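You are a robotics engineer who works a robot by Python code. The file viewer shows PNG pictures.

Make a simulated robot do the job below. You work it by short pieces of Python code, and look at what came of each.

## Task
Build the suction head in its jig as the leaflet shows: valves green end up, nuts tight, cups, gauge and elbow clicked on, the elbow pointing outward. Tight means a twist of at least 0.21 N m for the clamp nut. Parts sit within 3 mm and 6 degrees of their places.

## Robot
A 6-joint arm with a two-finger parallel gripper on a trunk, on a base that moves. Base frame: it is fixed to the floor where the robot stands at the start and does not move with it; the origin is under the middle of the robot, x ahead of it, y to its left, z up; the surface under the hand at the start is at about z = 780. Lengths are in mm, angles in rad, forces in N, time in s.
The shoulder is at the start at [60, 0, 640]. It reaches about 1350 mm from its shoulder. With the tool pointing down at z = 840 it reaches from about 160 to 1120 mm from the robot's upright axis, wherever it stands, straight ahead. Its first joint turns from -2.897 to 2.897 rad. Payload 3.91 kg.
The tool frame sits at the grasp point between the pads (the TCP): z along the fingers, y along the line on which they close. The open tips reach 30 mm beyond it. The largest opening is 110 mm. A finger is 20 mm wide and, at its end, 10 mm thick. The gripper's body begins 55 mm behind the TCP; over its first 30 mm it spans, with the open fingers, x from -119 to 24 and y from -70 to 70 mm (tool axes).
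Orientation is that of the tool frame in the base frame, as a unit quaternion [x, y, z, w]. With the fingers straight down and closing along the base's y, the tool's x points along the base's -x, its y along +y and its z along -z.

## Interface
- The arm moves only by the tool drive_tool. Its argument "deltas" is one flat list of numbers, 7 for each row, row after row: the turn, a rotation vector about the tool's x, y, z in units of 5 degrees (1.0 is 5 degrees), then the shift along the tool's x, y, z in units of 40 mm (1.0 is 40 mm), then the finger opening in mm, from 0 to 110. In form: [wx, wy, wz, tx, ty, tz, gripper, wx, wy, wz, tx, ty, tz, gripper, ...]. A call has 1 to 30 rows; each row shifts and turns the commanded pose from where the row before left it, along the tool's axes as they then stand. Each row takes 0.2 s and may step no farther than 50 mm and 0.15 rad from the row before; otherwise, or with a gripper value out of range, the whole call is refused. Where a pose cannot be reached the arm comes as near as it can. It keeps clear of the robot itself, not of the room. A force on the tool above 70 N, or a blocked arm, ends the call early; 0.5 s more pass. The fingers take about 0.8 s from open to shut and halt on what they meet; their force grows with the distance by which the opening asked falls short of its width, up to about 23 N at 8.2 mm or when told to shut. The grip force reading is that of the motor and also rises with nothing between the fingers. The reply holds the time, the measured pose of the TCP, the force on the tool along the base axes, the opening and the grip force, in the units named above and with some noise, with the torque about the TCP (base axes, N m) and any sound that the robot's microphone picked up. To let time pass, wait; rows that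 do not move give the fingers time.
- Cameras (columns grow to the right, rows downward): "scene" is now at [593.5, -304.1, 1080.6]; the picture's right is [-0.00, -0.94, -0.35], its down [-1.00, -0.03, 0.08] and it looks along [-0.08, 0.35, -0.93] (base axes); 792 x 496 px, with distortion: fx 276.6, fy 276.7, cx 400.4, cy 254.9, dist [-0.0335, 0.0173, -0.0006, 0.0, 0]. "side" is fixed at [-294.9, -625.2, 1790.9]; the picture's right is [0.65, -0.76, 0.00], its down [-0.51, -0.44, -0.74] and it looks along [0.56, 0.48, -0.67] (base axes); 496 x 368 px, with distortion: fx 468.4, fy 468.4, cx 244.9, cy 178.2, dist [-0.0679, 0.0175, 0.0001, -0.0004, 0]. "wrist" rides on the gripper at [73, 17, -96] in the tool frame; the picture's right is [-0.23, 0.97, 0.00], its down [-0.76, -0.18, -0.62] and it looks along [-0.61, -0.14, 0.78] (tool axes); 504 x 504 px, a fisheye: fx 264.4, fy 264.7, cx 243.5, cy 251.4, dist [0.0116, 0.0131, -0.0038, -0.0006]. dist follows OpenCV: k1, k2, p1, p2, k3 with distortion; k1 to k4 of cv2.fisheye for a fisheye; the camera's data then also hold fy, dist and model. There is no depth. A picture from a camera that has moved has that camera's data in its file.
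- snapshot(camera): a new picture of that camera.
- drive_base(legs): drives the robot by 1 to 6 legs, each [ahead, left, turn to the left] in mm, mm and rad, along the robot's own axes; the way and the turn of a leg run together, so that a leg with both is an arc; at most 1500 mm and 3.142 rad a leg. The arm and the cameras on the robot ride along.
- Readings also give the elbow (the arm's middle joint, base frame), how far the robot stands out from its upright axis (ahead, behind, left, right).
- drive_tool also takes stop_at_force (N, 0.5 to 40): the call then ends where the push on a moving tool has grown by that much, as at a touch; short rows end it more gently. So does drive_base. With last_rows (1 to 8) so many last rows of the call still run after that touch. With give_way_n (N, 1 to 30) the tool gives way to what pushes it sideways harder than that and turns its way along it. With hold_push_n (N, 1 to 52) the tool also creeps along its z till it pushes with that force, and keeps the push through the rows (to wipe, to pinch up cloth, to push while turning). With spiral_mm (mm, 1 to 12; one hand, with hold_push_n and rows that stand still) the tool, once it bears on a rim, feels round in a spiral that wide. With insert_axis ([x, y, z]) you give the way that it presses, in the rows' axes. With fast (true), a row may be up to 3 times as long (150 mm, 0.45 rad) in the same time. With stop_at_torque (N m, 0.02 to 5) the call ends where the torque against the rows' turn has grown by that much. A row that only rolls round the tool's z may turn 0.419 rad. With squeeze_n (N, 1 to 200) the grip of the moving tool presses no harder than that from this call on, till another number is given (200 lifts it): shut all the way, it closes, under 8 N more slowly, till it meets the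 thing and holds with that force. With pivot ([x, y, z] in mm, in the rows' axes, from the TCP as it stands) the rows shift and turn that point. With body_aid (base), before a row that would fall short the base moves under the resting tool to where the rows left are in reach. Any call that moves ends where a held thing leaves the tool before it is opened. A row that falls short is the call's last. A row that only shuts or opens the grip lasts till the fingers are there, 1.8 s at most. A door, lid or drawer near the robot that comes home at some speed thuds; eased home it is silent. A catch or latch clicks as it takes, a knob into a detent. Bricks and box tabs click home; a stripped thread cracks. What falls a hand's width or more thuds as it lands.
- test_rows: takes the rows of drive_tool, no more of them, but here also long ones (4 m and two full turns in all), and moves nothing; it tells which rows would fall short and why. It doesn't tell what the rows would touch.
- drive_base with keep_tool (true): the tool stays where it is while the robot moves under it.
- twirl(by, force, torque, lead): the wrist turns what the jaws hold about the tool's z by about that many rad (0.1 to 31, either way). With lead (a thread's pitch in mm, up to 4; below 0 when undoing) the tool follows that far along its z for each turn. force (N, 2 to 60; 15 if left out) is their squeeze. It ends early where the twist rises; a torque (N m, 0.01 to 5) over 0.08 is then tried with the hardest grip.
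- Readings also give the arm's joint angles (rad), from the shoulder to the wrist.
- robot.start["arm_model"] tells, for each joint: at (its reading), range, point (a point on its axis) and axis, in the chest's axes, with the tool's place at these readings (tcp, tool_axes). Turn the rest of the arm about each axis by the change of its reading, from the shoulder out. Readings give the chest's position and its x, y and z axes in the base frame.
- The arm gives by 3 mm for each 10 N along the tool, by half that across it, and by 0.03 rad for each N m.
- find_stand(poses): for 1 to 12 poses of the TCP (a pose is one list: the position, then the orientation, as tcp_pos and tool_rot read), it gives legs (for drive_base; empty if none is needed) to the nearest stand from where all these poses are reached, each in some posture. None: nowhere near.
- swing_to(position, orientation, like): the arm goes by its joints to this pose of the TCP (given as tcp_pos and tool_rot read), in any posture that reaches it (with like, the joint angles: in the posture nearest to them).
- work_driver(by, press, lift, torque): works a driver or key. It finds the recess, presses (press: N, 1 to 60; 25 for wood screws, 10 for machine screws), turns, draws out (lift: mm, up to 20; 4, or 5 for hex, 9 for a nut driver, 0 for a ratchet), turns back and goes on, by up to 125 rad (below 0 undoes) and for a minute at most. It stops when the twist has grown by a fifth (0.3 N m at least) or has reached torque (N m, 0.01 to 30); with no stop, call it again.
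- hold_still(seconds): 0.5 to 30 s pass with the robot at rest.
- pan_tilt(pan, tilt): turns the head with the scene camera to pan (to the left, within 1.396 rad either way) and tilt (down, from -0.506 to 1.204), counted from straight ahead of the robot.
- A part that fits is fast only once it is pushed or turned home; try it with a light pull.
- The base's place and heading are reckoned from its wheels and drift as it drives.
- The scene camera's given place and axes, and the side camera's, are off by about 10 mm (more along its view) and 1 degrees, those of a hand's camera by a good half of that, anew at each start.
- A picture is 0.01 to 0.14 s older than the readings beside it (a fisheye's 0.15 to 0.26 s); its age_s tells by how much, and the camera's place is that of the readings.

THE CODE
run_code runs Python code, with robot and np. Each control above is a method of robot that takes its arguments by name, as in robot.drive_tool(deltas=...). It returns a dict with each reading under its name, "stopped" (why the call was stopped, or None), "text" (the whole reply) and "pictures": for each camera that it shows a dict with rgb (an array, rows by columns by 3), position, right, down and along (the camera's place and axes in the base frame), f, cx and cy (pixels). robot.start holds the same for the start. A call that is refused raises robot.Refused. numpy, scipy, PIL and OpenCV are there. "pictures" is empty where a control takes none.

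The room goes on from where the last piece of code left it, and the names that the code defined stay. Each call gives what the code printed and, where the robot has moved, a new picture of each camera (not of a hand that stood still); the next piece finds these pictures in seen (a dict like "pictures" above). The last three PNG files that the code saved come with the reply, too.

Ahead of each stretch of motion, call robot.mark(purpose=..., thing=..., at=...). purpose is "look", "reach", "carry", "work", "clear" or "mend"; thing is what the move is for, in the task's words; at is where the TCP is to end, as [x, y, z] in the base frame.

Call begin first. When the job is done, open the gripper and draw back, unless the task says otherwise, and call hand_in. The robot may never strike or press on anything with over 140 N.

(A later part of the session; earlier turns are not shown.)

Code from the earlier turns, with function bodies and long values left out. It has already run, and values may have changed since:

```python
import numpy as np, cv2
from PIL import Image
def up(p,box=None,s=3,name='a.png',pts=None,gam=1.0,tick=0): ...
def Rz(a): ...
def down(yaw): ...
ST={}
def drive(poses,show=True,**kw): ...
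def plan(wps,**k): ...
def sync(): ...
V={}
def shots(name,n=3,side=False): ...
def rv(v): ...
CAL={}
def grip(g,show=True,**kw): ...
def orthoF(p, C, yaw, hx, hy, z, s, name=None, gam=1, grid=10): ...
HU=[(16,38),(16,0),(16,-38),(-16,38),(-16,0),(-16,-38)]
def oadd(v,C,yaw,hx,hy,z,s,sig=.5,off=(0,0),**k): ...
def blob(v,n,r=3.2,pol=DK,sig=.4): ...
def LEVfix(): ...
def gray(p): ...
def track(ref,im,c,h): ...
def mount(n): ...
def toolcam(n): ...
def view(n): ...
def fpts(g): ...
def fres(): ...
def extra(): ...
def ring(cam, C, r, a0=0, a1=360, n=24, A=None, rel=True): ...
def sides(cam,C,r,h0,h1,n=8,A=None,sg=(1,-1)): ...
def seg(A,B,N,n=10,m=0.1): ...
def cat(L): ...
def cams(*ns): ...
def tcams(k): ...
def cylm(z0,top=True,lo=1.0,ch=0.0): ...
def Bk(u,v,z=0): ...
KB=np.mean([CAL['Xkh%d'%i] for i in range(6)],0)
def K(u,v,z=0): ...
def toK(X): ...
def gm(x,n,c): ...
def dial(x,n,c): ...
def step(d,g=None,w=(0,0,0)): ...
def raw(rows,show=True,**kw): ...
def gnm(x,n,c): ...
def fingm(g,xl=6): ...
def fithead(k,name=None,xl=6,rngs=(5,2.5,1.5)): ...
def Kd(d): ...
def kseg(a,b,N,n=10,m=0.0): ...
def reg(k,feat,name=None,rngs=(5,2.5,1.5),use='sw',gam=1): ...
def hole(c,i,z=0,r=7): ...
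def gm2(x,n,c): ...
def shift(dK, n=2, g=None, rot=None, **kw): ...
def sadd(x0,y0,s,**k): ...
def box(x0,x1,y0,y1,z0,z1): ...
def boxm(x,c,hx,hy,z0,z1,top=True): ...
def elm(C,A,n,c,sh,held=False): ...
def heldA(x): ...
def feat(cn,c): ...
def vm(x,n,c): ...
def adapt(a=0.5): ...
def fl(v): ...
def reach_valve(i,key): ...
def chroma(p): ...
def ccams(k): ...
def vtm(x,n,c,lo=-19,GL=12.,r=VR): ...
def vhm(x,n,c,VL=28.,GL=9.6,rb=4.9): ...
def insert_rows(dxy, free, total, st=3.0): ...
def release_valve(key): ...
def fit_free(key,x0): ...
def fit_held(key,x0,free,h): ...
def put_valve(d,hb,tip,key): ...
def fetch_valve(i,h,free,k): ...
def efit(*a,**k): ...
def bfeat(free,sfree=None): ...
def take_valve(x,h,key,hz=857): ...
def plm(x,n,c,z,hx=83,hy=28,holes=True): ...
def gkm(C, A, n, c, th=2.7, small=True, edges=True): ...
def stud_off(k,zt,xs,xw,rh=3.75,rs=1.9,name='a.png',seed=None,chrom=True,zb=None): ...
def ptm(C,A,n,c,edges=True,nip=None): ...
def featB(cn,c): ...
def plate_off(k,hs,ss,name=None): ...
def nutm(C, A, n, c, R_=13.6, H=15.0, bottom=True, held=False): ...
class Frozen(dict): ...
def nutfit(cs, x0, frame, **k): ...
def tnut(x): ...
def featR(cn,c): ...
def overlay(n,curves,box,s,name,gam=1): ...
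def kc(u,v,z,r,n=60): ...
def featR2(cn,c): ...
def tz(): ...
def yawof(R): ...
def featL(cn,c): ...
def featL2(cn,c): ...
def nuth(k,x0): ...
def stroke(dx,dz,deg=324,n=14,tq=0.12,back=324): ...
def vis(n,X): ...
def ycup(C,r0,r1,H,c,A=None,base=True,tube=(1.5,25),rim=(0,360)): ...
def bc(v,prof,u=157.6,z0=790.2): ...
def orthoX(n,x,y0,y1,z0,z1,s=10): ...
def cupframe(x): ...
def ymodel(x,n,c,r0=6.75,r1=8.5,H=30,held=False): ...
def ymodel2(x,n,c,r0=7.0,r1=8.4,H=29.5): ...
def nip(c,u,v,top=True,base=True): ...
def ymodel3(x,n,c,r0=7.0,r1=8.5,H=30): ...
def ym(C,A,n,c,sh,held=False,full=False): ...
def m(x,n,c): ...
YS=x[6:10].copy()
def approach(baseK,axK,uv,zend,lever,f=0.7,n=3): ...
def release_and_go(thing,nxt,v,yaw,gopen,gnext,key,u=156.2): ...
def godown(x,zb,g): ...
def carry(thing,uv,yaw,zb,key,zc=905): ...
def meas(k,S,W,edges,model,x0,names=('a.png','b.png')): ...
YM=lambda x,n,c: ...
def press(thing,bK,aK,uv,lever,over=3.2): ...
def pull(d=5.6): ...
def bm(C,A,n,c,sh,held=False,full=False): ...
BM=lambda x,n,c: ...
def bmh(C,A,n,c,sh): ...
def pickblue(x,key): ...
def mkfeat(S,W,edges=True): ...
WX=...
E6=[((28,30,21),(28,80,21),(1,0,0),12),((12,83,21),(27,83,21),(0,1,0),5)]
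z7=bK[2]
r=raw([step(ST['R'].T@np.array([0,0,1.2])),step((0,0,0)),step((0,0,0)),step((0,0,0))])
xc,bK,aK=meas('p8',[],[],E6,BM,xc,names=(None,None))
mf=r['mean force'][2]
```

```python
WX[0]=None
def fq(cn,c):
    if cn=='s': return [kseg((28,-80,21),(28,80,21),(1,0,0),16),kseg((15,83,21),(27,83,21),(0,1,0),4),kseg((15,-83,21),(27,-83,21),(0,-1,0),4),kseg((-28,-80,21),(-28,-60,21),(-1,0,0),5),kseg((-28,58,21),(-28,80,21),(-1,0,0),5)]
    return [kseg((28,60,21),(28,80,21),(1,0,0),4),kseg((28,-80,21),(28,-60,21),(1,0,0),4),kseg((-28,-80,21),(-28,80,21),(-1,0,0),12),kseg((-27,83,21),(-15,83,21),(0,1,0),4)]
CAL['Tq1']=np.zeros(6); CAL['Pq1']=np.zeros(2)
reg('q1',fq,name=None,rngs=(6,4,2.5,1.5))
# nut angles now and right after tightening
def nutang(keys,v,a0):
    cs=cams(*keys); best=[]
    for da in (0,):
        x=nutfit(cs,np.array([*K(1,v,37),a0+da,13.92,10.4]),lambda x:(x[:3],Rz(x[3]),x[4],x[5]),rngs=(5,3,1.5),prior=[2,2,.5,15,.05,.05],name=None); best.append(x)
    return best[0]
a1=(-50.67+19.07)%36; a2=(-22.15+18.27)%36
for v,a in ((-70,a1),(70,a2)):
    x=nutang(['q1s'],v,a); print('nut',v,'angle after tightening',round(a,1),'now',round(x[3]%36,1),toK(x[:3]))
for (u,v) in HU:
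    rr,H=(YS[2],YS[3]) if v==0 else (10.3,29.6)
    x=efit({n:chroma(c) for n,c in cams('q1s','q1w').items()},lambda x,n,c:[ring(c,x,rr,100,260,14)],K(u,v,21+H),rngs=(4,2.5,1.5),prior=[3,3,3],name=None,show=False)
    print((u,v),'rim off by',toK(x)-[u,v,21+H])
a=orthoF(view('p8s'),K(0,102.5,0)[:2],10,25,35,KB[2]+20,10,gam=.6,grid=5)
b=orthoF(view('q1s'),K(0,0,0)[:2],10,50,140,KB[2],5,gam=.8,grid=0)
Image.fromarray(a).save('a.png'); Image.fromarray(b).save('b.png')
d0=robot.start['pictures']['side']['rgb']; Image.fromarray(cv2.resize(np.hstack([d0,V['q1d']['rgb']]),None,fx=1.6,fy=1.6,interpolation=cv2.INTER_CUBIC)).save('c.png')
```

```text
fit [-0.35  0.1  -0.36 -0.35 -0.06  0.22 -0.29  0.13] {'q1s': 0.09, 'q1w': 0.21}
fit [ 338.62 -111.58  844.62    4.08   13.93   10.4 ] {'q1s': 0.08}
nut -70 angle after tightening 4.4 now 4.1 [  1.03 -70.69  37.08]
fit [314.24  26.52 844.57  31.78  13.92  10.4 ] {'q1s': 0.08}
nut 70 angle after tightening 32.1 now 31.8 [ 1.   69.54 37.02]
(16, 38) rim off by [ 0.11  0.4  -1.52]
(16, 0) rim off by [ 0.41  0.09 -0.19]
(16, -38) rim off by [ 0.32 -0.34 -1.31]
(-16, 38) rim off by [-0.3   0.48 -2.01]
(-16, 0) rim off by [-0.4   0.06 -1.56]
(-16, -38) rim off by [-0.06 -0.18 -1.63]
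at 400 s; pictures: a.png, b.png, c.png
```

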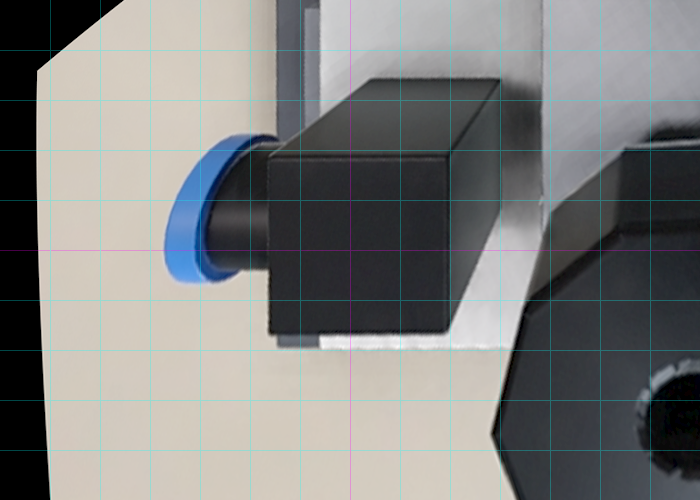

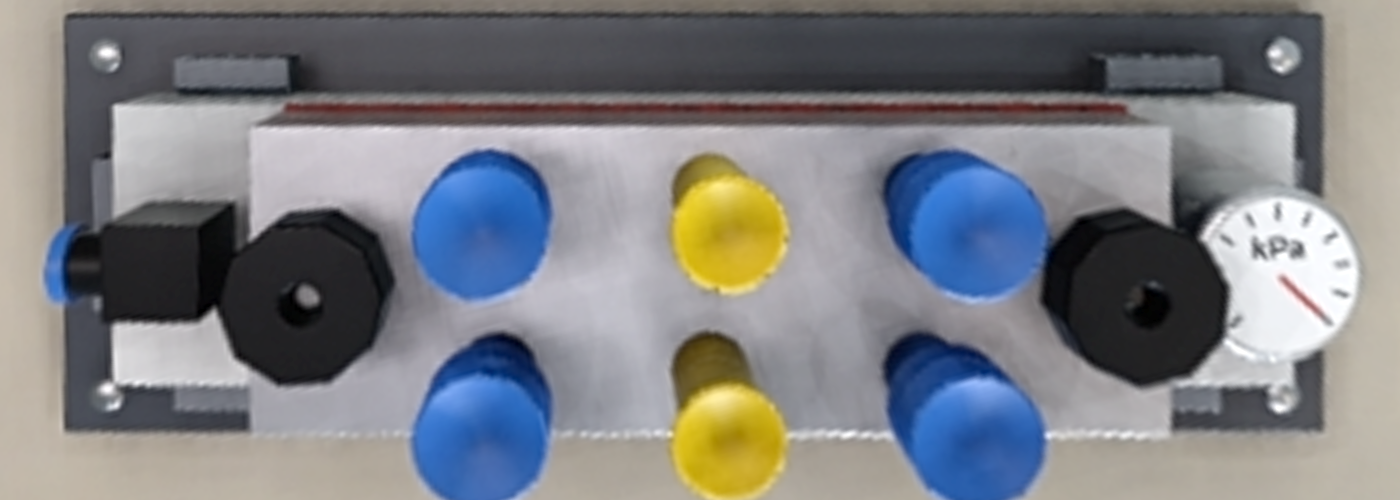

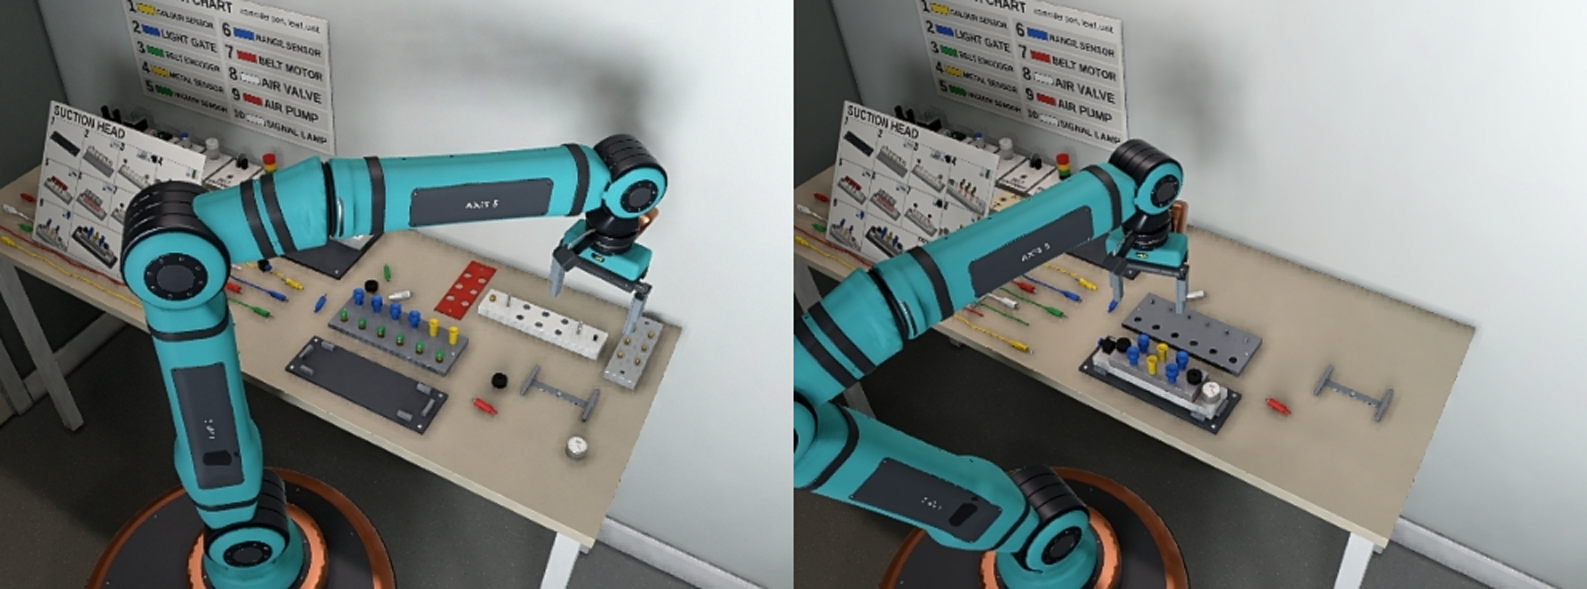

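Request:
hand_in()

```text
Handed in.
```

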